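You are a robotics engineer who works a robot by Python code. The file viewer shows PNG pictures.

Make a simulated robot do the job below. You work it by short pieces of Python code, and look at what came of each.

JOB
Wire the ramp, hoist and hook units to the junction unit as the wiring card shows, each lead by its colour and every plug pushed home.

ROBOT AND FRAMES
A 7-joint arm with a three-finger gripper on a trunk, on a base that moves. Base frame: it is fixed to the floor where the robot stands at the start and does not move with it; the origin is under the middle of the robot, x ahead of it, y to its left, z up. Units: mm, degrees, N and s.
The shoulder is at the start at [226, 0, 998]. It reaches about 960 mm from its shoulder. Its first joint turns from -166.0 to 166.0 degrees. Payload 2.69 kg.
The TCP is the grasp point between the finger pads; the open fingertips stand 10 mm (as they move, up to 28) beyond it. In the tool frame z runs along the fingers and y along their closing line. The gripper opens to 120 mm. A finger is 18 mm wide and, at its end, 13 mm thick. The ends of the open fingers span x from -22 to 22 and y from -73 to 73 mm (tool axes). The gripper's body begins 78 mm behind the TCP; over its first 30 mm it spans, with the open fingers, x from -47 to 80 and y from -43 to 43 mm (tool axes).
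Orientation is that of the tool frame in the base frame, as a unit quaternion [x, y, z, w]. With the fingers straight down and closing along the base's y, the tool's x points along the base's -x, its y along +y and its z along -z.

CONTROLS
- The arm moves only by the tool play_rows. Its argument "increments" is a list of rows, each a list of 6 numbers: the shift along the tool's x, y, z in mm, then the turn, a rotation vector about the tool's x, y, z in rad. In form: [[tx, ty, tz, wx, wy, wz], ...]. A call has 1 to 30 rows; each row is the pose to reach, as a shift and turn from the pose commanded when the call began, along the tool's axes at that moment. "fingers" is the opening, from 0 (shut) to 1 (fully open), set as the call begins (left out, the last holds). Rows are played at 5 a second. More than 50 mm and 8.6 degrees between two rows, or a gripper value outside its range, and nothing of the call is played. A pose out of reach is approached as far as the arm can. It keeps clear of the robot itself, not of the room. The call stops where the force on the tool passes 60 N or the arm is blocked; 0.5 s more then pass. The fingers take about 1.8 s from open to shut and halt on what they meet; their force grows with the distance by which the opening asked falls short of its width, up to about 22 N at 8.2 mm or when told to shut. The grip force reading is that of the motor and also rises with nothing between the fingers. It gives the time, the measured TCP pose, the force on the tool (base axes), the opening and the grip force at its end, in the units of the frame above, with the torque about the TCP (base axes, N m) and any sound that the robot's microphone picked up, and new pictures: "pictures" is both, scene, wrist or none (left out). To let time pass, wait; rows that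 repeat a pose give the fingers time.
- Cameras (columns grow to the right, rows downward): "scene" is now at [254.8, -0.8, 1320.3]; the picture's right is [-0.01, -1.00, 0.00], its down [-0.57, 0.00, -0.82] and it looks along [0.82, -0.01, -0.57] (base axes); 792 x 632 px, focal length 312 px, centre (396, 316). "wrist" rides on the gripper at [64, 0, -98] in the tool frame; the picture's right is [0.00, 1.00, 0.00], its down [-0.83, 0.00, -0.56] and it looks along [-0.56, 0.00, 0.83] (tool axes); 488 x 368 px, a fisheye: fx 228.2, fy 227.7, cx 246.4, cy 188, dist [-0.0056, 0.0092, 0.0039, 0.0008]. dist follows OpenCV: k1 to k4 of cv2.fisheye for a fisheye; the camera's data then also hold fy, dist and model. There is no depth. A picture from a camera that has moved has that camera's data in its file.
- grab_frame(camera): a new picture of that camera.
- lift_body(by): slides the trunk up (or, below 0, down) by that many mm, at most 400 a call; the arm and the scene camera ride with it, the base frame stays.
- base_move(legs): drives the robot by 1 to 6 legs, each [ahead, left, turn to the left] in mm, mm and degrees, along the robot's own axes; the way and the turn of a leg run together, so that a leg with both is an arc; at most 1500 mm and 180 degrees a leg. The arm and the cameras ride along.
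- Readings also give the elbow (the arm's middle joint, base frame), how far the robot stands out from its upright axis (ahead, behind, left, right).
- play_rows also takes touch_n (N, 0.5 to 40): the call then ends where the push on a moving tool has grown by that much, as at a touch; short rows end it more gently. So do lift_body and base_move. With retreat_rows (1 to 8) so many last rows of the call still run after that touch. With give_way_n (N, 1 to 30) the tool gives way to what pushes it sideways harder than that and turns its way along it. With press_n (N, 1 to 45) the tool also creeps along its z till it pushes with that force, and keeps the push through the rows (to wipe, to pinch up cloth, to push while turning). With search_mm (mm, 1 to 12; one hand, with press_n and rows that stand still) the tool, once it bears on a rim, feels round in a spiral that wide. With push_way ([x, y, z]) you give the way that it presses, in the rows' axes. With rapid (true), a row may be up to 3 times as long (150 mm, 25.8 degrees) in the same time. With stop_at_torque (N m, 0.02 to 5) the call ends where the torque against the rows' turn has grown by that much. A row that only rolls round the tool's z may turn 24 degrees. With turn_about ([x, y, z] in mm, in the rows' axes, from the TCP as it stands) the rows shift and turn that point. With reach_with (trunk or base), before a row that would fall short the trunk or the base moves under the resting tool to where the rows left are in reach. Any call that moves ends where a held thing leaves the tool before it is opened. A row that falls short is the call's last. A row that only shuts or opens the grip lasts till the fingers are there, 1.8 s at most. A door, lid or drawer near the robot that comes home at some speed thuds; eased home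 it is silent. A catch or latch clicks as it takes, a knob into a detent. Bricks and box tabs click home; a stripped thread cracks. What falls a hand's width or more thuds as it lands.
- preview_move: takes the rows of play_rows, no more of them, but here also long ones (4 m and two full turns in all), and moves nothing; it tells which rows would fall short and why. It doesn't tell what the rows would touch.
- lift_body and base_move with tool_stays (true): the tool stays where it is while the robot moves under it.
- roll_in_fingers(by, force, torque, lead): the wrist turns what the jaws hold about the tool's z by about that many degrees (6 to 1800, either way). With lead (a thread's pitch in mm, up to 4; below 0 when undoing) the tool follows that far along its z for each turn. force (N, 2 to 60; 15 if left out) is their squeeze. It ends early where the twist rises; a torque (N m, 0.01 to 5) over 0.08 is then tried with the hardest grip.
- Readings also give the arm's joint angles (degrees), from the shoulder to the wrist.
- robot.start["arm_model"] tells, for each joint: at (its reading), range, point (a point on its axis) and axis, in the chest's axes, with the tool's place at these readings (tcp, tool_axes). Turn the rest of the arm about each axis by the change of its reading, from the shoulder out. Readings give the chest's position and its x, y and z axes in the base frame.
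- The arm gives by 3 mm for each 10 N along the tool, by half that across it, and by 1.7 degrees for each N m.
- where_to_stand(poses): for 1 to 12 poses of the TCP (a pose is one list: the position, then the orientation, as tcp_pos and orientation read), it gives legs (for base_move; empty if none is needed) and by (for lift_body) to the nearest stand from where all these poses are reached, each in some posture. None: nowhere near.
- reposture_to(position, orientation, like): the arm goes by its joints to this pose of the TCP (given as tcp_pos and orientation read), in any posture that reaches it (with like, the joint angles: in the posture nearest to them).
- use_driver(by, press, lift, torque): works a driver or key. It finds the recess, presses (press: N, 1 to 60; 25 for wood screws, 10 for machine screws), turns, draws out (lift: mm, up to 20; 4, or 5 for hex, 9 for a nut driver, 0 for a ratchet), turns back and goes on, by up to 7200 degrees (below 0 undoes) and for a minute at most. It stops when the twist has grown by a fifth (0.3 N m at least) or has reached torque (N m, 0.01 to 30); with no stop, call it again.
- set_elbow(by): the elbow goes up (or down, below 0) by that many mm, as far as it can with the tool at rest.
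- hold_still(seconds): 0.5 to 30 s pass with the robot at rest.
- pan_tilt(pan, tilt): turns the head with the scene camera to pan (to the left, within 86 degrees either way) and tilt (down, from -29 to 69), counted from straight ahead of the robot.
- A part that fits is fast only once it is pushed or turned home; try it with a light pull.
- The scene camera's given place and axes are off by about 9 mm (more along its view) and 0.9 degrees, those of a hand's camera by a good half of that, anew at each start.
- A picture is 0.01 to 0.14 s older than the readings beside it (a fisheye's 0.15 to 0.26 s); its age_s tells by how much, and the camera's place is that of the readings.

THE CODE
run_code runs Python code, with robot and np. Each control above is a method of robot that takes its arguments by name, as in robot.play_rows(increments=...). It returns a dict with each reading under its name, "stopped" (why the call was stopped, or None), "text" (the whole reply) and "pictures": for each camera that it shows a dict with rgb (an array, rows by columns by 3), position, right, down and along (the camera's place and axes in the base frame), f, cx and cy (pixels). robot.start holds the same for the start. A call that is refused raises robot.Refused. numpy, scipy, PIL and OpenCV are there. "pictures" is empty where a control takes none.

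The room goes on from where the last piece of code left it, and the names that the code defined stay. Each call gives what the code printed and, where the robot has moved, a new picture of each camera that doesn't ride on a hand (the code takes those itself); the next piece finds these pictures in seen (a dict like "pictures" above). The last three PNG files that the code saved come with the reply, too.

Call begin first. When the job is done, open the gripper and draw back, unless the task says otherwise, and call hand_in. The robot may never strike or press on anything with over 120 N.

Request:
begin()

```text
The code runs in /workdir/runs/start0.
time: 0.0
tcp_pos: [460.8, -209.7, 999.7]
orientation: [0.001, 1.0, 0.001, 0.0]
ft_force: [0.3, 0.4, 0.7]
wrist_torque: [0.04, -0.01, 0.0]
grip_width: 120.3
grasp_force: 0.1
joint angles: [104.3, 99.4, -53.2, 125.0, -59.1, 113.0, -149.7]
elbow: [166.7, -348.5, 1074.4]
trunk travel left (down, up): [-575.0, 38.0]
robot x, y, heading: [-2.0, -2.1, 0.1]
stands out: [511.0, 306.0, 306.0, 421.0]
chest position: [125.6, -0.1, 998.0]
chest axes: [[1.0, 0.0, 0.0], [0.0, 1.0, 0.0], [0.0, 0.0, 1.0]]
head pan, tilt: [-0.5, 34.6]
at 0 s; pictures: scene
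```

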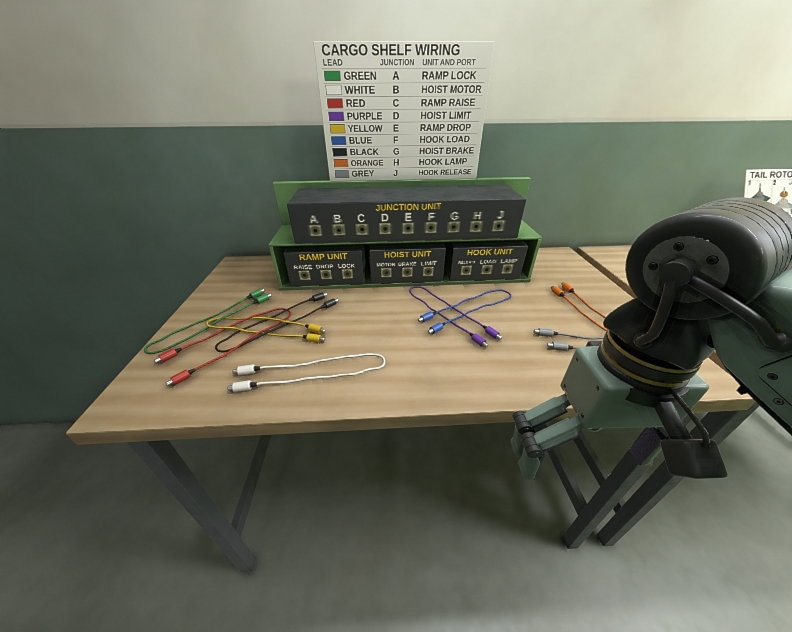

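```python
import json, os
from PIL import Image
print(robot.start.keys())
for k,v in robot.start.items():
    if k not in('pictures','text'): print(k, v)
p=robot.start['pictures']
for c in p:
    print(c,{k:v for k,v in p[c].items() if k!='rgb'})
im=Image.fromarray(p['scene']['rgb'])
im.crop((260,30,550,300)).resize((1160,1080),Image.LANCZOS).save('a.png')
im.crop((120,260,420,410)).resize((1500,750),Image.LANCZOS).save('b.png')
im.crop((390,260,690,410)).resize((1500,750),Image.LANCZOS).save('c.png')
print([m for m in dir(robot) if not m.startswith('_')])
```

```text
dict_keys(['stopped', 'text', 'time', 'tcp_pos', 'orientation', 'ft_force', 'wrist_torque', 'grip_width', 'grasp_force', 'joint angles', 'elbow', 'trunk travel left (down, up)', 'robot x, y, heading', 'stands out', 'chest position', 'chest axes', 'head pan, tilt', 'pictures', 'arm_model'])
stopped None
time 0.0
tcp_pos [460.8, -209.7, 999.7]
orientation [0.001, 1.0, 0.001, 0.0]
ft_force [0.3, 0.4, 0.7]
wrist_torque [0.04, -0.01, 0.0]
grip_width 120.3
grasp_force 0.1
joint angles [104.3, 99.4, -53.2, 125.0, -59.1, 113.0, -149.7]
elbow [166.7, -348.5, 1074.4]
trunk travel left (down, up) [-575.0, 38.0]
robot x, y, heading [-2.0, -2.1, 0.1]
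stands out [511.0, 306.0, 306.0, 421.0]
chest position [125.6, -0.1, 998.0]
chest axes [[1.0, 0.0, 0.0], [0.0, 1.0, 0.0], [0.0, 0.0, 1.0]]
head pan, tilt [-0.5, 34.6]
arm_model {'at': [104.33, 99.38, -53.15, 125.03, -59.07, 113.0, -149.68], 'range': [[-164.0, 164.0], [-66.0, 124.0], [-147.0, 147.0], [2.0, 147.0], [-164.0, 164.0], [-115.0, 115.0], [-172.0, 172.0]], 'point': [[100.0, 0.0, 100.0], [100.0, 0.0, 0.0], [73.6, -103.2, 17.6], [40.3, -347.8, 79.6], [141.0, -324.0, 141.3], [335.6, -210.4, 237.0], [335.6, -210.4, 167.0]], 'axis': [[0.0, 0.0, -1.0], [-0.9689, 0.2476, 0.0], [-0.2442, -0.9559, 0.163], [-0.5487, 0.2748, 0.7895], [0.7949, 0.464, 0.3909], [-0.5041, 0.8636, -0.0001], [0.0003, 0.0001, -1.0]], 'slides': [False, False, False, False, False, False, False], 'tcp': [335.6, -210.4, 1.6], 'tool_axes': [[-1.0, 0.0008, -0.0003], [0.0008, 1.0, 0.0001], [0.0003, 0.0001, -1.0]]}
scene {'position': array([ 2.5480e+02, -8.0000e-01,  1.3203e+03]), 'right': array([-0.008, -1.   ,  0.   ]), 'down': array([-0.5682,  0.0045, -0.8229]), 'along': array([ 0.8228, -0.0066, -0.5682]), 'f': 311.9, 'cx': 396.0, 'cy': 316.0, 'age_s': 0.111}
wrist {'position': array([ 396.8, -210. , 1098.5]), 'right': array([-2.5e-03,  1.0e+00, -6.0e-04]), 'down': array([0.8308, 0.0024, 0.5566]), 'along': array([ 0.5566,  0.0009, -0.8307]), 'f': 228.2, 'cx': 246.4, 'cy': 188.0, 'fy': 227.7, 'dist': array([-0.0056,  0.0092,  0.0039,  0.0008]), 'model': 'fisheye', 'age_s': 0.187}
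['Refused', 'start']
at 0 s; pictures: a.png, b.png, c.png
```

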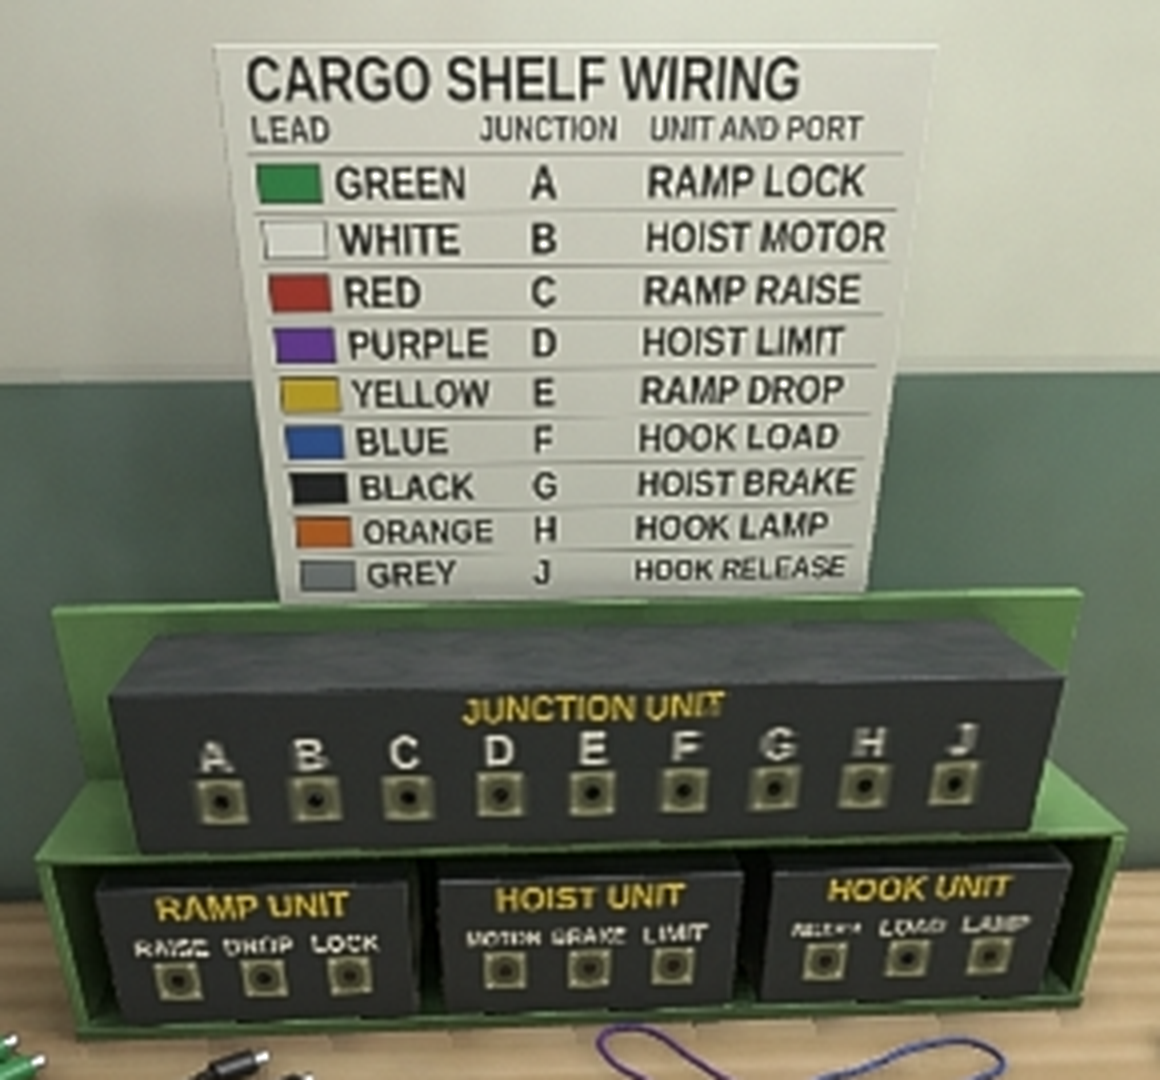

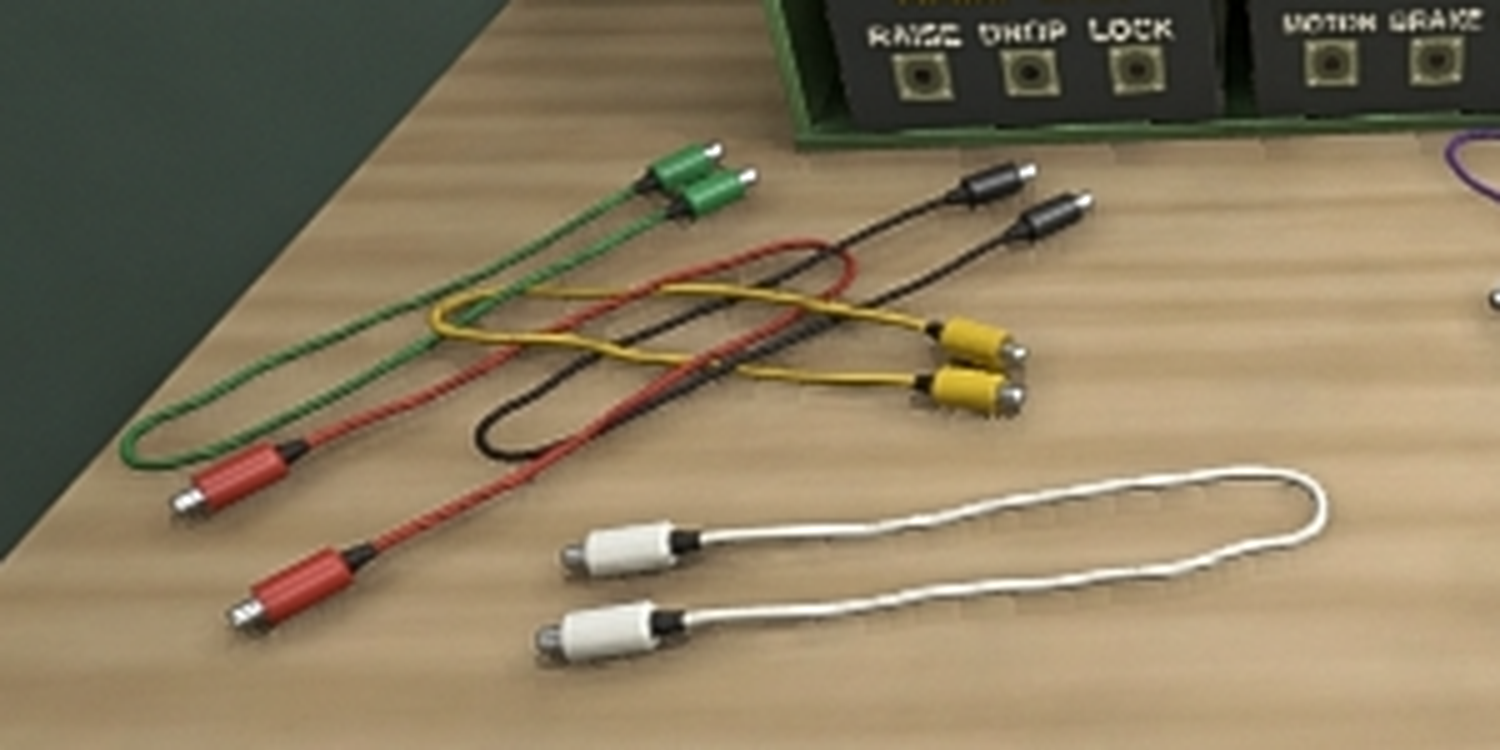

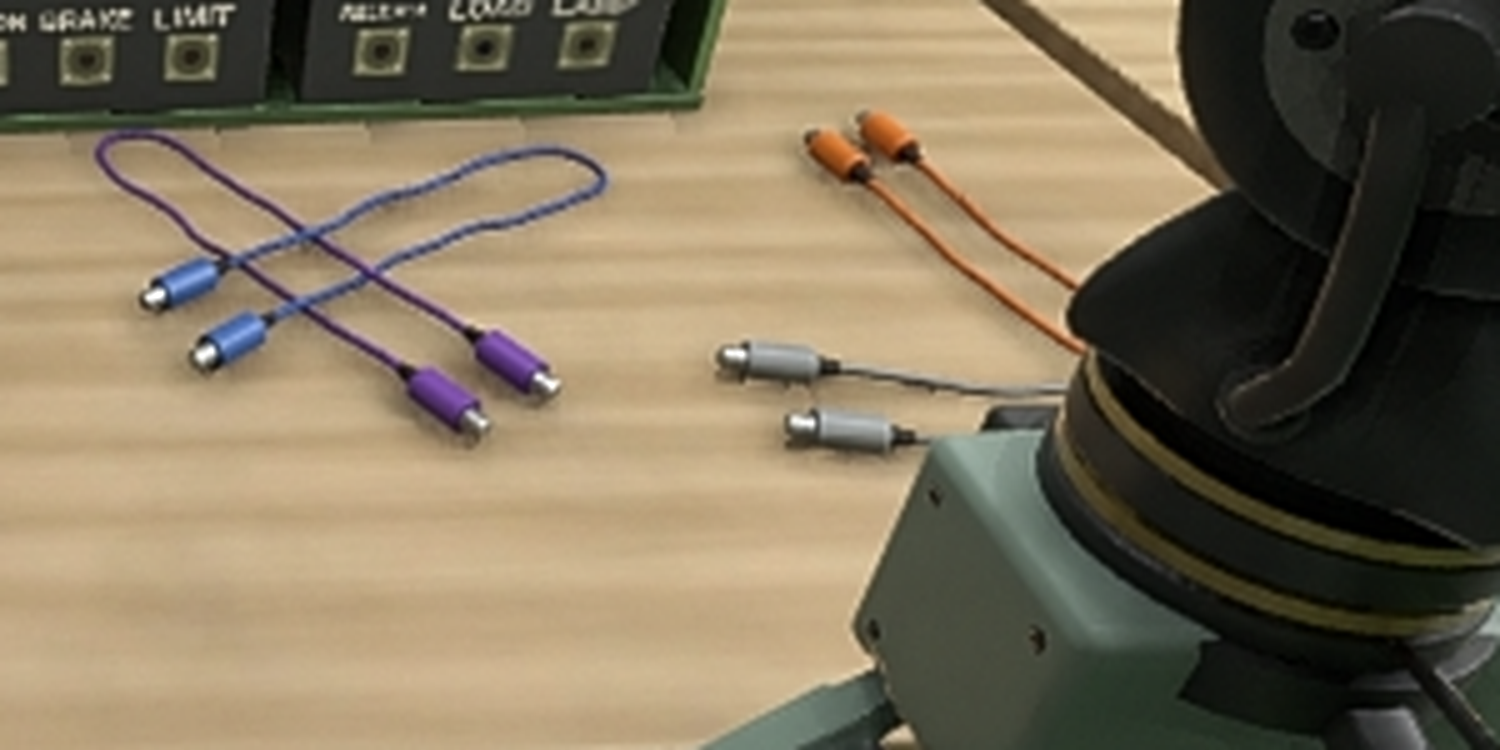

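```python
import cv2
from scipy.spatial.transform import Rotation as Rot
np.set_printoptions(precision=2,suppress=True,linewidth=150)
Image.fromarray(p['wrist']['rgb']).resize((976,736),Image.LANCZOS).save('a.png')
print(robot.start['text'])
r=robot.grab_frame(camera='wrist')
print(r.keys()); print(r['text'])
print(os.listdir('.'))
```

```text
time: 0.0
tcp_pos: [460.8, -209.7, 999.7]
orientation: [0.001, 1.0, 0.001, 0.0]
ft_force: [0.3, 0.4, 0.7]
wrist_torque: [0.04, -0.01, 0.0]
grip_width: 120.3
grasp_force: 0.1
joint angles: [104.3, 99.4, -53.2, 125.0, -59.1, 113.0, -149.7]
elbow: [166.7, -348.5, 1074.4]
trunk travel left (down, up): [-575.0, 38.0]
robot x, y, heading: [-2.0, -2.1, 0.1]
stands out: [511.0, 306.0, 306.0, 421.0]
chest position: [125.6, -0.1, 998.0]
chest axes: [[1.0, 0.0, 0.0], [0.0, 1.0, 0.0], [0.0, 0.0, 1.0]]
head pan, tilt: [-0.5, 34.6]
dict_keys(['stopped', 'text', 'taken', 'pictures'])
taken
['now.json', '.link', '.new', 'a.png', '.mark', 'c.png', '.shown', 'printed.txt', 'pics', 'b.png']
at 0 s; pictures: a.png
```

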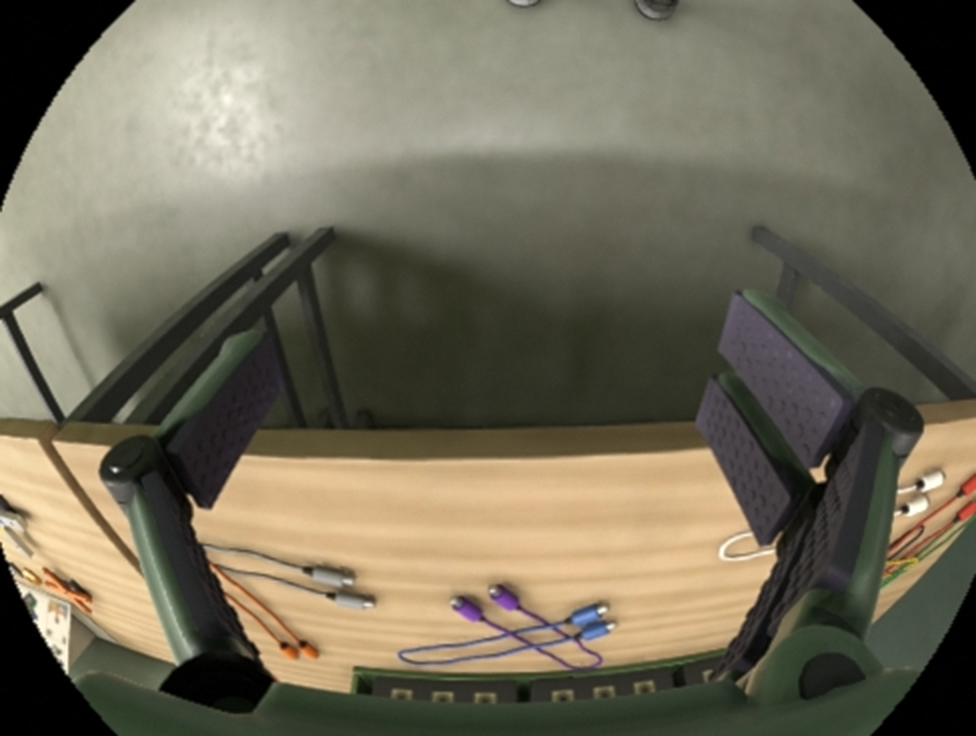

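```python
lib = r'''
import numpy as np, cv2, time
from PIL import Image, ImageDraw
from scipy.spatial.transform import Rotation as Rot, Slerp
def nrm(v):
    v=np.asarray(v,float); return v/np.linalg.norm(v)
def camR(c):
    M=np.array([c['right'],c['down'],c['along']],float).T
    U,S,Vt=np.linalg.svd(M); return U@Vt
def ray_cam(c,u,v):
    if c.get('model')=='fisheye':
        x=(u-c['cx'])/c['f']; y=(v-c['cy'])/c['fy']; td=np.hypot(x,y); k=c['dist']; t=td
        for _ in range(20):
            t2=t*t
            f=t*(1+k[0]*t2+k[1]*t2**2+k[2]*t2**3+k[3]*t2**4)-td
            df=1+3*k[0]*t2+5*k[1]*t2**2+7*k[2]*t2**3+9*k[3]*t2**4
            t-=f/df
        if td<1e-9: return np.array([0,0,1.])
        return np.array([np.sin(t)*x/td,np.sin(t)*y/td,np.cos(t)])
    return nrm([(u-c['cx'])/c['f'],(v-c['cy'])/c['f'],1])
def ray(c,u,v):
    return np.asarray(c['position'],float), camR(c)@ray_cam(c,u,v)
def proj_cam(c,Q):
    Q=np.asarray(Q,float)
    if c.get('model')=='fisheye':
        r=np.hypot(Q[...,0],Q[...,1]); t=np.arctan2(r,Q[...,2]); k=c['dist']; t2=t*t
        td=t*(1+k[0]*t2+k[1]*t2**2+k[2]*t2**3+k[3]*t2**4); s=td/np.maximum(r,1e-9)
        return np.stack([c['cx']+c['f']*s*Q[...,0],c['cy']+c['fy']*s*Q[...,1]],-1)
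    return np.stack([c['cx']+c['f']*Q[...,0]/Q[...,2],c['cy']+c['f']*Q[...,1]/Q[...,2]],-1)
def proj(c,P):
    return proj_cam(c,(np.asarray(P,float)-c['position'])@camR(c))
def onz(c,u,v,z):
    o,d=ray(c,u,v); return o+d*(z-o[2])/d[2]
def onplane(c,u,v,p0,n):
    o,d=ray(c,u,v); return o+d*np.dot(np.asarray(p0)-o,n)/np.dot(d,n)
def tri(obs):
    A=np.zeros((3,3)); b=np.zeros(3); rs=[]
    for c,u,v in obs:
        o,d=ray(c,u,v); M=np.eye(3)-np.outer(d,d); A+=M; b+=M@o; rs.append((o,M))
    P=np.linalg.solve(A,b)
    return P,[round(float(np.linalg.norm(M@(P-o))),2) for o,M in rs]
def crop(c,box,s,fn,grid=0):
    im=Image.fromarray(c['rgb'] if isinstance(c,dict) else c).crop(box)
    im=im.resize((int(im.width*s),int(im.height*s)),Image.LANCZOS)
    if grid:
        d=ImageDraw.Draw(im)
        for x in range((box[0]//grid+1)*grid,box[2],grid):
            X=(x+.5-box[0])*s; d.line([X,0,X,8],fill=(255,0,255)); d.text((X+2,8),str(x),fill=(255,0,255))
        for y in range((box[1]//grid+1)*grid,box[3],grid):
            Y=(y+.5-box[1])*s; d.line([0,Y,8,Y],fill=(255,0,255)); d.text((10,Y-5),str(y),fill=(255,0,255))
    if fn: im.save(fn)
    return im
'''
open('lib1.py','w').write(lib); exec(lib)
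S0=p['scene']; W0=p['wrist']
# purple plugs, blue plugs, grey
for nm,a,b in [('purple1',(479,340),(503/2,597/2)),('purple2',(493,332.5),(466/2,608/2)),('blue1',(437,327.5),(586/2,616/2)),('blue2',(428,316.5),(594/2,631/2)),('grey',(560.5,346),(328/2,576/2)),('grey2',(546.5,332.5),(349/2,600/2)),('orange',(557,290.5),(306/2,648/2))]:
    print(nm,tri([(S0,*a),(W0,*b)]))
```

```text
purple1 (array([ 811.21, -197.14,  871.67]), [3.36, 3.36])
purple2 (array([ 836.01, -235.32,  873.02]), [2.59, 2.59])
blue1 (array([ 856.47, -106.02,  874.8 ]), [3.89, 3.89])
blue2 (array([903.59, -88.65, 873.94]), [3.49, 3.49])
grey (array([ 779.55, -368.49,  877.27]), [1.99, 1.99])
grey2 (array([ 831.5 , -359.58,  874.99]), [2.32, 2.32])
orange (array([1064.78, -492.96,  853.02]), [2.92, 2.92])
at 0 s; pictures: none, as the robot has not moved
```

```python
for nm,uv in [('FL',(67,433)),('BL',(225,257)),('Fmid',(500,411)),('BR',(572,247)),('shelfL',(279,289)),('shelfR',(530,281)),('red',(178,378)),('green',(260,296)),('greenloop',(145,350)),('white',(243,386)),('black',(318,297)),('orange',(557,290)),('yellow',(315,338))]:
    print(nm,onz(S0,*uv,865))
a=onz(S0,279,289,865); b=onz(S0,530,281,865)
n=nrm(np.cross(b-a,[0,0,1])); print(n)
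for nm,uv in [('A',(315.3,230)),('E',(408,228)),('J',(498.5,226)),('raise',(304.5,275)),('lock',(347.5,273.5)),('motor',(386.5,272.5)),('lamp',(507,269)),('shelftop',(270,245))]:
    print(nm,onplane(S0,*uv,a,n))
```

```text
FL [575.74 544.31 865.  ]
BL [1286.32  595.99  865.  ]
Fmid [ 614.62 -189.09  865.  ]
BR [1367.85 -675.04  865.  ]
shelfL [1056.43  336.44  865.  ]
shelfR [1099.8  -418.63  865.  ]
red [699.95 430.5  865.  ]
green [1016.87  378.25  865.  ]
greenloop [785.81 551.85 865.  ]
white [677.65 292.46 865.  ]
black [1010.09  212.93  865.  ]
orange [1044.07 -477.54  865.  ]
yellow [825.39 183.44 865.  ]
[-1.   -0.06  0.  ]
A [1063.92  206.01 1038.94]
E [1078.03  -39.61 1038.83]
J [1092.25 -287.15 1038.85]
raise [1061.07  255.6   908.1 ]
lock [1068.12  132.98  908.83]
motor [1074.59   20.31  908.33]
lamp [1095.16 -337.77  908.1 ]
shelftop [1056.69  331.85 1000.6 ]
at 0 s; pictures: none, as the robot has not moved
```

```python
lib2 = r'''
AM=robot.start['arm_model']
Q0=np.array(AM['at']); QR=np.array(AM['range']); AP=np.array(AM['point']); AA=np.array([nrm(a) for a in AM['axis']])
_U,_S,_V=np.linalg.svd(np.array(AM['tool_axes']).T); TR0=_U@_V; TP0=np.array(AM['tcp'])
def fk(q,full=False):
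    R=np.eye(3); t=np.zeros(3); pts=[]; axs=[]
    for i in range(7):
        a=R@AA[i]; p=R@AP[i]+t; pts.append(p); axs.append(a)
        Ri=Rot.from_rotvec(a*np.radians(q[i]-Q0[i])).as_matrix()
        R=Ri@R; t=Ri@(t-p)+p
    if full: return R@TP0+t,R@TR0,np.array(pts),np.array(axs)
    return R@TP0+t,R@TR0
class St: pass
st=St(); st.r=robot.start; st.log=[]
def upd(r):
    if 'tcp_pos' in r: st.r=r
    return r
def pos(): return np.array(st.r['tcp_pos'],float)
def rot(): return Rot.from_quat(st.r['orientation']).as_matrix()
def jq(): return np.array(st.r['joint angles'],float)
def chest(): return np.array(st.r['chest position'],float), np.array(st.r['chest axes'],float).T
def brief(r=None):
    r=r or st.r
    s='t=%s pos=%s F=%s w=%s gf=%s q=%s elb=%s'%(r['time'],r['tcp_pos'],r['ft_force'],r['grip_width'],r['grasp_force'],r['joint angles'],r['elbow'])
    if r.get('stopped'): s+=' STOPPED: '+str(r['stopped'])
    known=set(robot.start.keys())
    for k in r:
        if k not in known: s+=' | %s: %s'%(k,r[k])
    print(s)
def Rtool(yaw,tilt=0,roll=0):
    # tool -x points to heading yaw (deg); tilt leans the fingers toward that heading
    R0=np.diag([-1.,1,-1])
    return Rot.from_euler('z',yaw,degrees=True).as_matrix()@Rot.from_euler('x',roll,degrees=True).as_matrix()@Rot.from_euler('y',-tilt,degrees=True).as_matrix()@R0
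def quat(R): return [float(x) for x in Rot.from_matrix(R).as_quat()]
def path(P0,R0,wps,step=40,ang=7):
    out=[]
    for P1,R1 in wps:
        P1=np.asarray(P1,float); rv=Rot.from_matrix(R0.T@R1).as_rotvec()
        n=max(1,int(np.ceil(np.linalg.norm(P1-P0)/step)),int(np.ceil(np.degrees(np.linalg.norm(rv))/ang)))
        for i in range(1,n+1):
            out.append((P0+(P1-P0)*i/n,R0@Rot.from_rotvec(rv*i/n).as_matrix()))
        P0,R0=P1,R1
    return out
def rel(P0,R0,ps):
    return [[float(x) for x in np.r_[R0.T@(P-P0),Rot.from_matrix(R0.T@R).as_rotvec()]] for P,R in ps]
def play(ps,**kw):
    i=0; r=None
    while i<len(ps):
        R0=rot(); j=i
        while j<len(ps) and j-i<30 and (j==i or Rot.from_matrix(R0.T@ps[j][1]).magnitude()<2.9): j+=1
        r=upd(robot.play_rows(increments=rel(pos(),R0,ps[i:j]),**kw))
        if r['stopped']: print('STOP:',r['stopped']); return r
        i=j
    return r
def go(P=None,R=None,step=40,ang=7,**kw):
    P=pos() if P is None else P; R=rot() if R is None else R
    return play(path(pos(),rot(),[(P,R)],step,ang),**kw)
def prev(wps):
    ps=path(pos(),rot(),wps,100,20)
    r=robot.preview_move(increments=rel(pos(),rot(),ps)); print(r['text']); return r
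def grip(w,**kw):
    return upd(robot.play_rows(increments=[[0]*6],fingers=float(np.clip(w/120,0,1)),**kw))
def wcam(wait=0):
    if wait: time.sleep(wait)
    c=robot.grab_frame(camera='wrist')['pictures']['wrist']; c['tcp']=pos(); c['R']=rot(); return c
def scam(): return robot.grab_frame(camera='scene')['pictures']['scene']
def showw(c,fn='w.png',s=2.5):
    Image.fromarray(c['rgb'][::-1,::-1]).resize((int(488*s),int(368*s)),Image.LANCZOS).save(fn)
'''
open('lib2.py','w').write(lib2); exec(lib2)
P,R=fk(jq()); print(P+chest()[0],R)
r=upd(robot.pan_tilt(pan=0,tilt=69)); brief()
```

```text
[ 461.41 -210.61  999.49] [[-1.  0. -0.]
 [ 0.  1. -0.]
 [ 0. -0. -1.]]
t=1.4 pos=[460.8, -209.7, 999.7] F=[-0.4, 0.3, 0.3] w=120.3 gf=0.1 q=[104.3, 99.4, -53.2, 125.0, -59.1, 113.0, -149.7] elb=[166.7, -348.5, 1074.4]
at 1 s; pictures: scene
```

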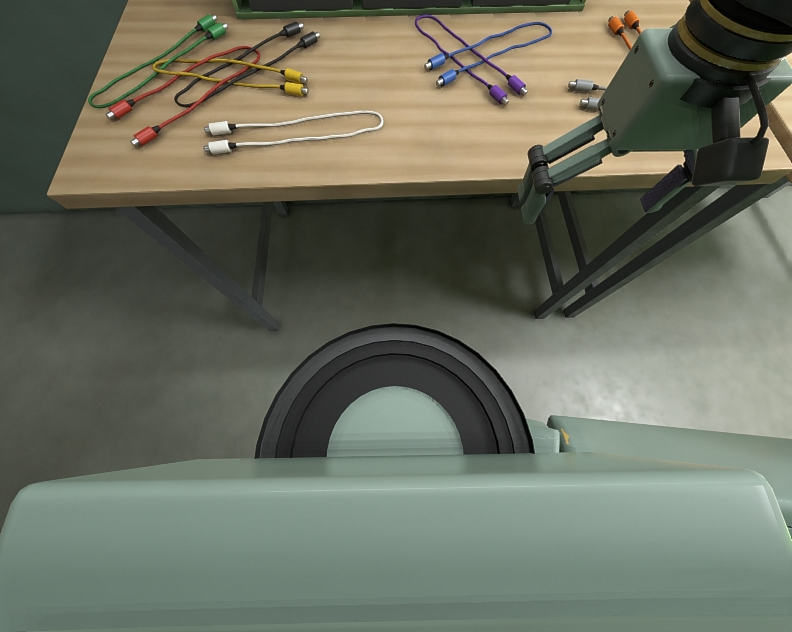

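```python
lib3 = r'''
def ik(P,R,q0,iters=100,qref=None):
    # P,R in chest axes
    q=np.array(q0,float)
    for it in range(iters):
        p,r,pts,axs=fk(q,True)
        e=np.r_[(P-p)/300,Rot.from_matrix(R@r.T).as_rotvec()]
        if np.linalg.norm(e)<1e-4: return q,True
        J=np.vstack([np.cross(axs,p-pts).T/300,axs.T])
        free=np.ones(7,bool)
        for _ in range(3):
            Jf=J*free
            dq=np.degrees(Jf.T@np.linalg.solve(Jf@Jf.T+1e-3*np.eye(6),e))
            bad=((q<=QR[:,0]+1e-6)&(dq<0))|((q>=QR[:,1]-1e-6)&(dq>0))
            if not bad.any(): break
            free&=~bad
        m=np.abs(dq).max()
        if m>15: dq*=15/m
        q=np.clip(q+dq,QR[:,0],QR[:,1])
    return q,False
def margin(q): return np.minimum(q-QR[:,0],QR[:,1]-q)
def tochest(P,R,ch=None):
    c,A=ch or chest(); return A.T@(np.asarray(P)-c),A.T@R
def sols(P,R,ch=None,n=40,seed=0):
    rng=np.random.default_rng(seed); Pc,Rc=tochest(P,R,ch); out=[]
    for i in range(n):
        q,ok=ik(Pc,Rc,rng.uniform(QR[:,0],QR[:,1]),60)
        if ok: out.append(q)
    return out
def elbow_of(q,ch=None):
    c,A=ch or chest(); return c+A@fk(q,True)[2][3]
'''
open('lib3.py','w').write(lib3); exec(lib3)
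upd(robot.pan_tilt(pan=-30,tilt=45))
r=grip(20); brief(); r=grip(20); brief()
c=wcam(0.3); showw(c)
```

```text
t=4.3 pos=[460.8, -209.7, 999.7] F=[-0.1, -0.5, -0.2] w=20.4 gf=0.0 q=[104.3, 99.4, -53.2, 125.0, -59.1, 113.0, -149.7] elb=[166.7, -348.5, 1074.4] | mean force: [0.05, -0.09, -0.01] | joints allow a turn about the tool's z of: [50.0, -20.0]
t=4.6 pos=[460.8, -209.7, 999.6] F=[0.0, 0.0, 0.7] w=20.4 gf=0.1 q=[104.3, 99.4, -53.2, 125.0, -59.1, 113.0, -149.7] elb=[166.7, -348.5, 1074.4] | mean force: [0.5, 0.47, -0.28] | joints allow a turn about the tool's z of: [50.0, -20.0]
at 5 s; pictures: scene, w.png
```

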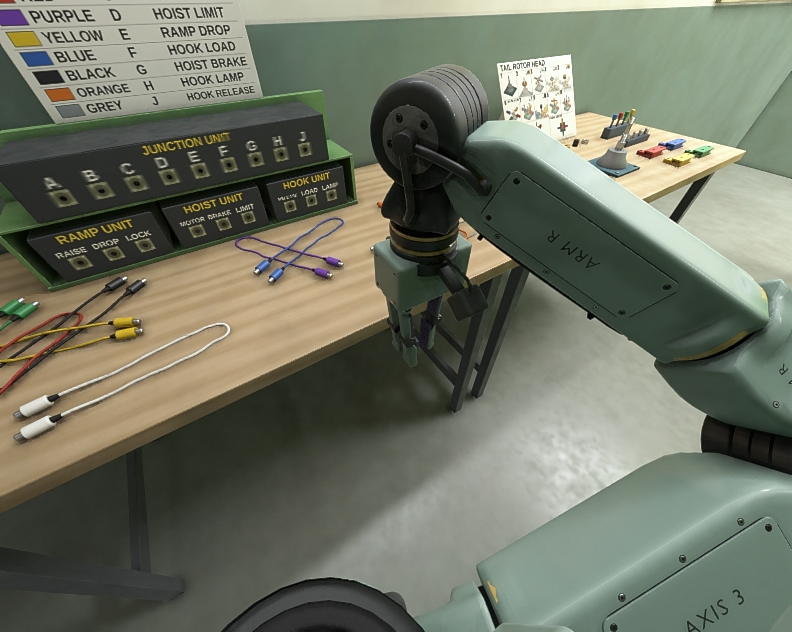

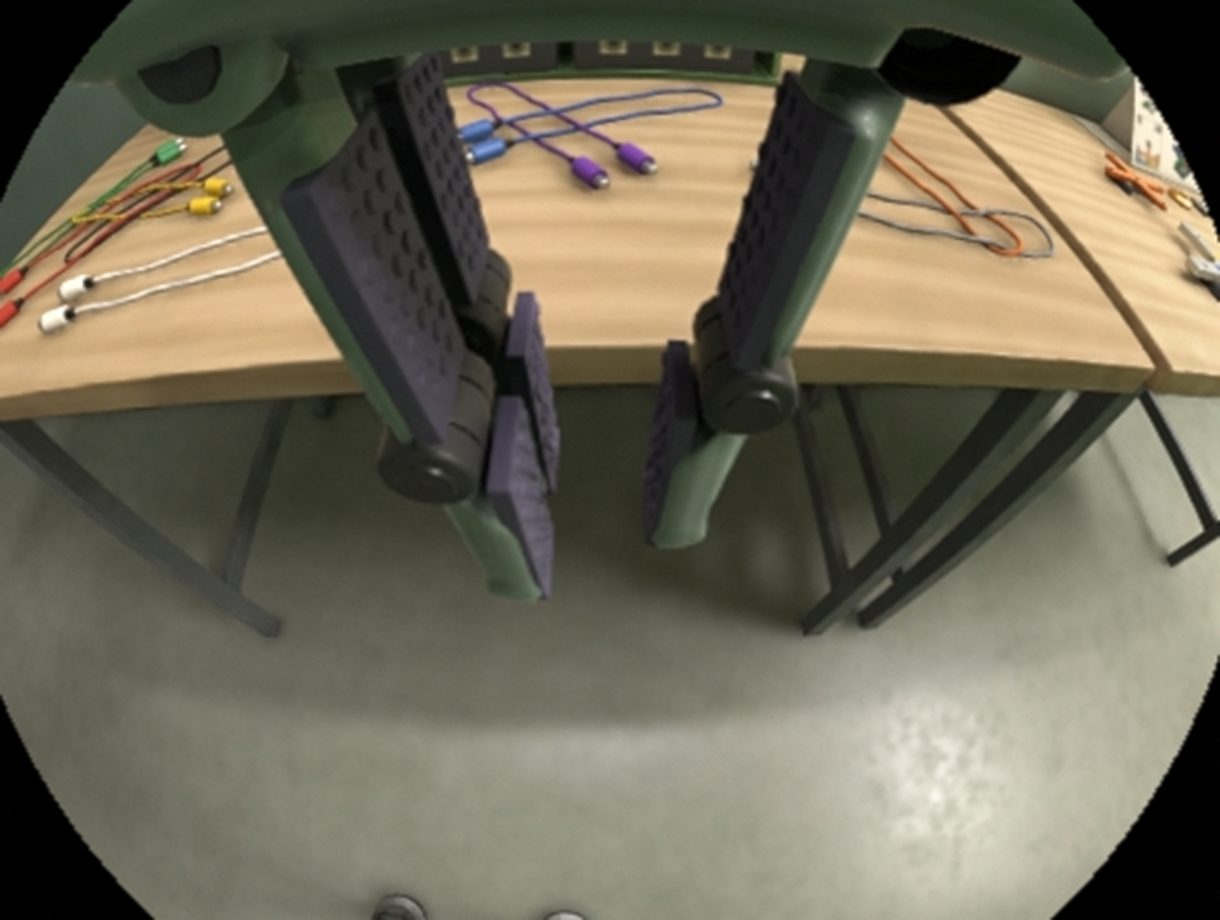

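```python
def mkchest(x,y,h,z=1036):
    A=Rot.from_euler('z',h,degrees=True).as_matrix(); return np.array([x,y,0])+A@np.array([127.6,2,0])+np.array([0,0,z]),A
ch=mkchest(250,0,3.3)
for nm,P in [('raise',(1030,255,925)),('A',(1030,206,1057)),('J',(1060,-287,1057)),('lamp',(1060,-338,925))]:
    ss=sols(P,Rtool(3.3,18),ch,60)
    ss=[q for q in ss if elbow_of(q,ch)[2]>1000 and q[5]<0]
    ss.sort(key=lambda q:-elbow_of(q,ch)[2])
    print(nm)
    for q in ss[:8]: print('  ',q.round(0),elbow_of(q,ch).round(0))
```

```text
raise
   [ -68.  124.  107.   93. -119.  -57.  -17.] [ 607.  293. 1228.]
   [  22.  124. -107.   93.  107.  -66.   66.] [ 777.  -53. 1227.]
   [  23.  122. -104.   93.  105.  -68.   67.] [ 782.  -58. 1217.]
   [ 24. 117. -99.  93. 100. -73.  68.] [ 792.  -68. 1193.]
   [ 24. 116. -99.  93.  99. -74.  68.] [ 793.  -69. 1190.]
   [ 25. 109. -92.  93.  93. -80.  69.] [ 806.  -78. 1155.]
   [ 25. 109. -92.  93.  92. -81.  69.] [ 806.  -78. 1154.]
   [ -71.  109.   91.   93. -102.  -71.  -23.] [ 605.  333. 1151.]
A
   [ 32. 124. -88.  87. 109. -84.  58.] [ 756.  -95. 1239.]
   [ 32. 124. -87.  87. 108. -84.  58.] [ 757.  -96. 1237.]
   [ -68.  124.   87.   87. -117.  -77.  -22.] [ 608.  286. 1236.]
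   [ 32. 122. -85.  87. 107. -86.  58.] [ 762.  -98. 1229.]
   [ 31. 120. -84.  87. 104. -88.  59.] [ 767. -100. 1219.]
   [ -66.  112.   76.   87. -104.  -88.  -26.] [ 627.  311. 1180.]
   [ -66.  112.   76.   87. -104.  -88.  -26.] [ 628.  311. 1180.]
   [ 30. 112. -76.  87.  96. -96.  60.] [ 788. -101. 1179.]
J
   [  69.  124. -101.   66.  127.  -77.   -6.] [ 632. -248. 1230.]
   [  -1.  122.   98.   66. -107.  -88.  -63.] [ 786.    4. 1223.]
   [  -1.  121.   96.   66. -104.  -90.  -64.] [ 790.    5. 1217.]
   [  -1.  109.   77.   66.  -85. -102.  -65.] [ 817.    4. 1158.]
   [  -0.  107.   75.   66.  -83. -103.  -64.] [ 820.    2. 1152.]
   [ 69. 107. -75.  66. 100. -92.   1.] [ 650. -281. 1150.]
   [   1.  103.   69.   66.  -76. -107.  -64.] [ 826.   -5. 1129.]
   [ 66. 101. -66.  66.  90. -99.   1.] [ 664. -283. 1119.]
lamp
   [  10.  123.  125.   69. -117.  -68.  -68.] [ 784.  -50. 1215.]
   [   6.  117.  113.   69. -106.  -74.  -71.] [ 802.  -34. 1187.]
   [  71.  115. -109.   69.  123.  -65.   -9.] [ 632. -279. 1178.]
   [ 73. 102. -89.  69. 102. -77.  -4.] [ 630. -304. 1110.]
   [  3. 101.  87.  69. -82. -91. -72.] [ 831.  -19. 1104.]
   [   6.   89.   69.   69.  -63. -103.  -68.] [ 836.  -33. 1039.]
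   [ 71.  87. -68.  69.  80. -92.  -4.] [ 647. -304. 1034.]
   [ 70.  87. -67.  69.  79. -92.  -4.] [ 648. -304. 1030.]
at 5 s; pictures: none, as the robot has not moved
```

```python
upd(robot.lift_body(by=36)); brief(); print(st.r['trunk travel left (down, up)'])
P=np.array([640,-120,1150.]); R=Rtool(0,35)
ss=[q for q in sols(P,R,None,80) if q[5]<0 and q[2]<0 and elbow_of(q)[2]>1050]
ss.sort(key=lambda q:-margin(q).min())
for q in ss[:6]: print(q.round(0),elbow_of(q).round(0))
try:
    upd(robot.reposture_to(position=P.tolist(),orientation=quat(R),like=ss[0].tolist())); brief()
except robot.Refused as e: print(e)
```

```text
t=5.5 pos=[462.1, -210.1, 1035.6] F=[-0.4, 0.3, 0.3] w=20.4 gf=0.1 q=[104.3, 99.5, -53.1, 124.9, -59.0, 113.0, -149.7] elb=[168.3, -347.6, 1113.1]
[-611.0, 2.0]
[  77.   99.  -42.  118.   97. -102.   44.] [ 325. -339. 1118.]
[ 94. 116. -51. 118. 111. -80.  38.] [ 231. -316. 1212.]
[  72.   95.  -38.  118.   93. -109.   45.] [ 357. -334. 1091.]
[  71.   94.  -37.  118.   92. -111.   45.] [ 365. -331. 1085.]
[101. 124. -53. 118. 118. -71.  34.] [ 199. -289. 1251.]
[  68.   91.  -35.  118.   90. -115.   45.] [ 382. -326. 1072.]
t=11.1 pos=[639.9, -119.8, 1149.5] F=[0.4, -0.1, 0.3] w=20.4 gf=0.2 q=[79.1, 100.4, -42.6, 117.8, 98.2, -100.4, 43.5] elb=[317.7, -338.4, 1124.4]
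at 11 s; pictures: scene
```

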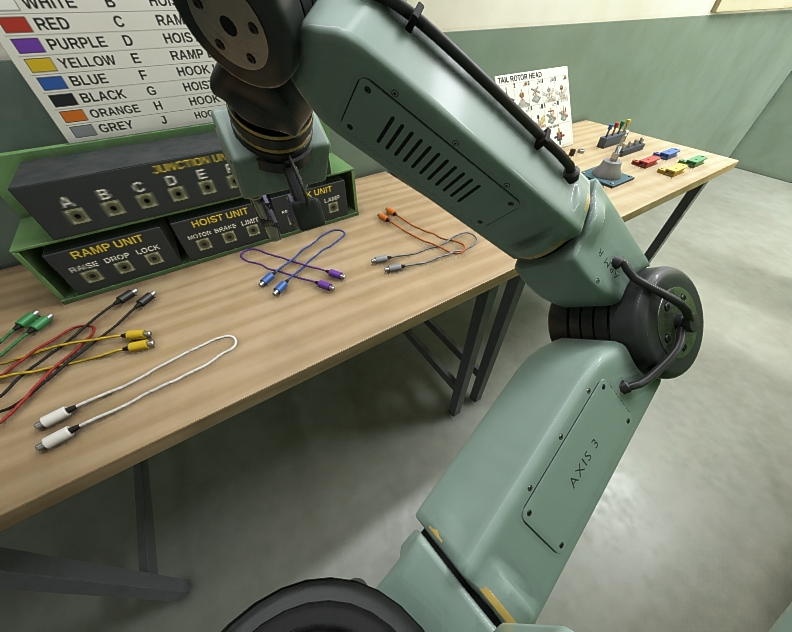

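```python
upd(robot.pan_tilt(pan=0,tilt=40))
r=upd(robot.base_move(legs=[[200,0,3.2]])); brief(); print(r['text'])
c=wcam(0.3); showw(c)
```

```text
t=14.3 pos=[846.2, -82.6, 1149.0] F=[0.7, 0.3, -0.5] w=20.4 gf=0.0 q=[79.1, 100.4, -42.6, 117.8, 98.2, -100.4, 43.4] elb=[534.8, -317.9, 1124.0]
time: 14.3
tcp_pos: [846.2, -82.6, 1149.0]
orientation: [-0.027, 0.953, 0.008, 0.3]
ft_force: [0.7, 0.3, -0.5]
wrist_torque: [0.04, 0.0, -0.02]
grip_width: 20.4
grasp_force: 0.0
joint angles: [79.1, 100.4, -42.6, 117.8, 98.2, -100.4, 43.4]
elbow: [534.8, -317.9, 1124.0]
trunk travel left (down, up): [-611.0, 2.0]
robot x, y, heading: [202.4, 3.7, 2.8]
stands out: [674.0, 306.0, 306.0, 406.0]
chest position: [325.5, 11.2, 1033.6]
chest axes: [[0.9987, 0.0518, -0.0005], [-0.0518, 0.9987, 0.0001], [0.0006, 0.0, 1.0]]
head pan, tilt: [-0.1, 40.1]
at 14 s; pictures: scene, w.png
```

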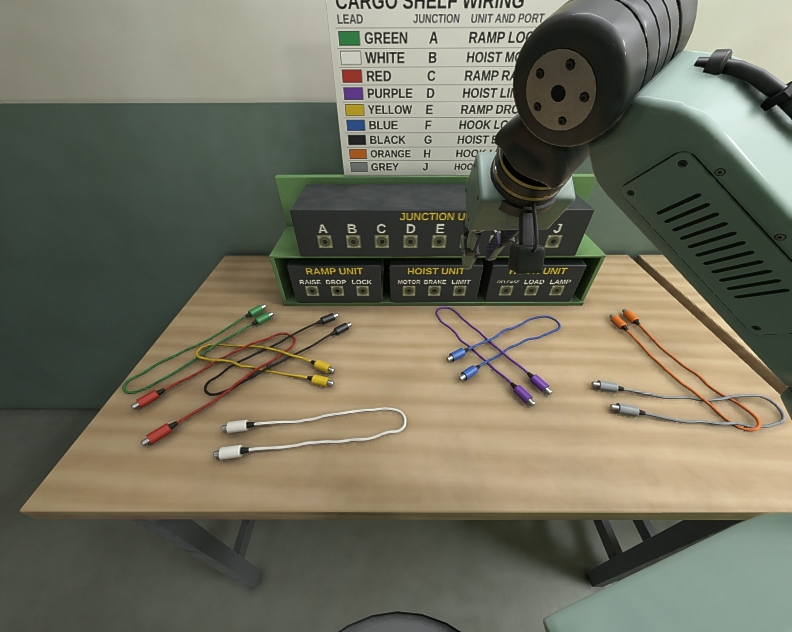

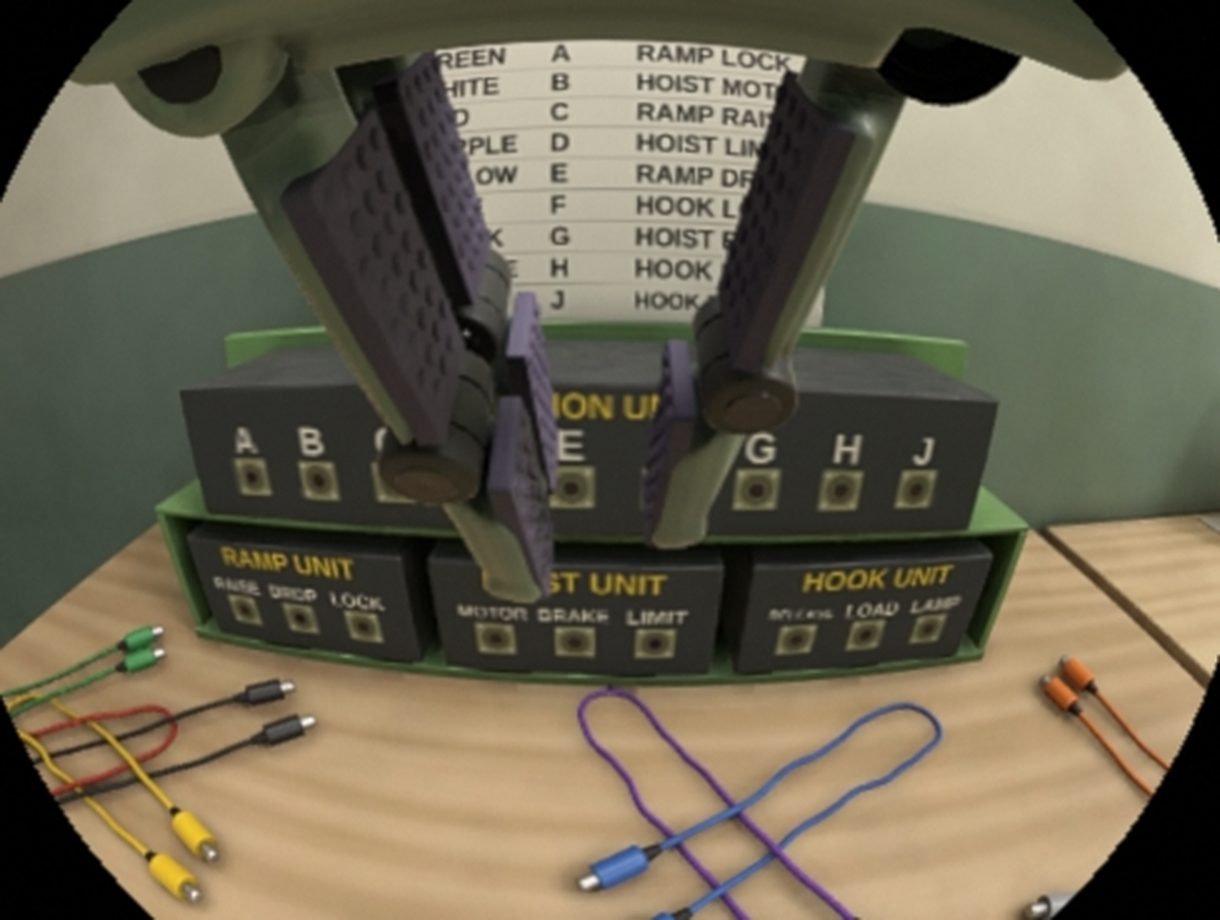

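```python
views=[]
def view(P,R,**kw):
    go(np.array(P,float),R,**kw); 
    upd(robot.hold_still(seconds=0.5))
    c=wcam(); views.append(c); return c
c=view((960,-45,1060),Rtool(3,30),fingers=0.9); brief(); showw(c,'a.png')
c=view((990,-45,950),Rtool(3,25)); brief(); showw(c,'b.png')
```

```text
t=16.0 pos=[960.8, -46.0, 1060.3] F=[0.1, 0.7, 0.2] w=107.5 gf=0.1 q=[67.1, 101.3, -62.7, 108.0, 88.6, -90.2, 43.2] elb=[607.2, -284.6, 1121.4] | mean force: [-0.24, 0.4, 0.28]
t=17.5 pos=[993.0, -44.4, 948.7] F=[-0.9, -0.5, 0.4] w=107.5 gf=0.0 q=[63.8, 94.1, -74.3, 105.9, 81.8, -85.5, 42.3] elb=[630.8, -279.2, 1071.1] | mean force: [0.46, 0.11, 0.06]
at 17 s; pictures: scene, a.png, b.png
```

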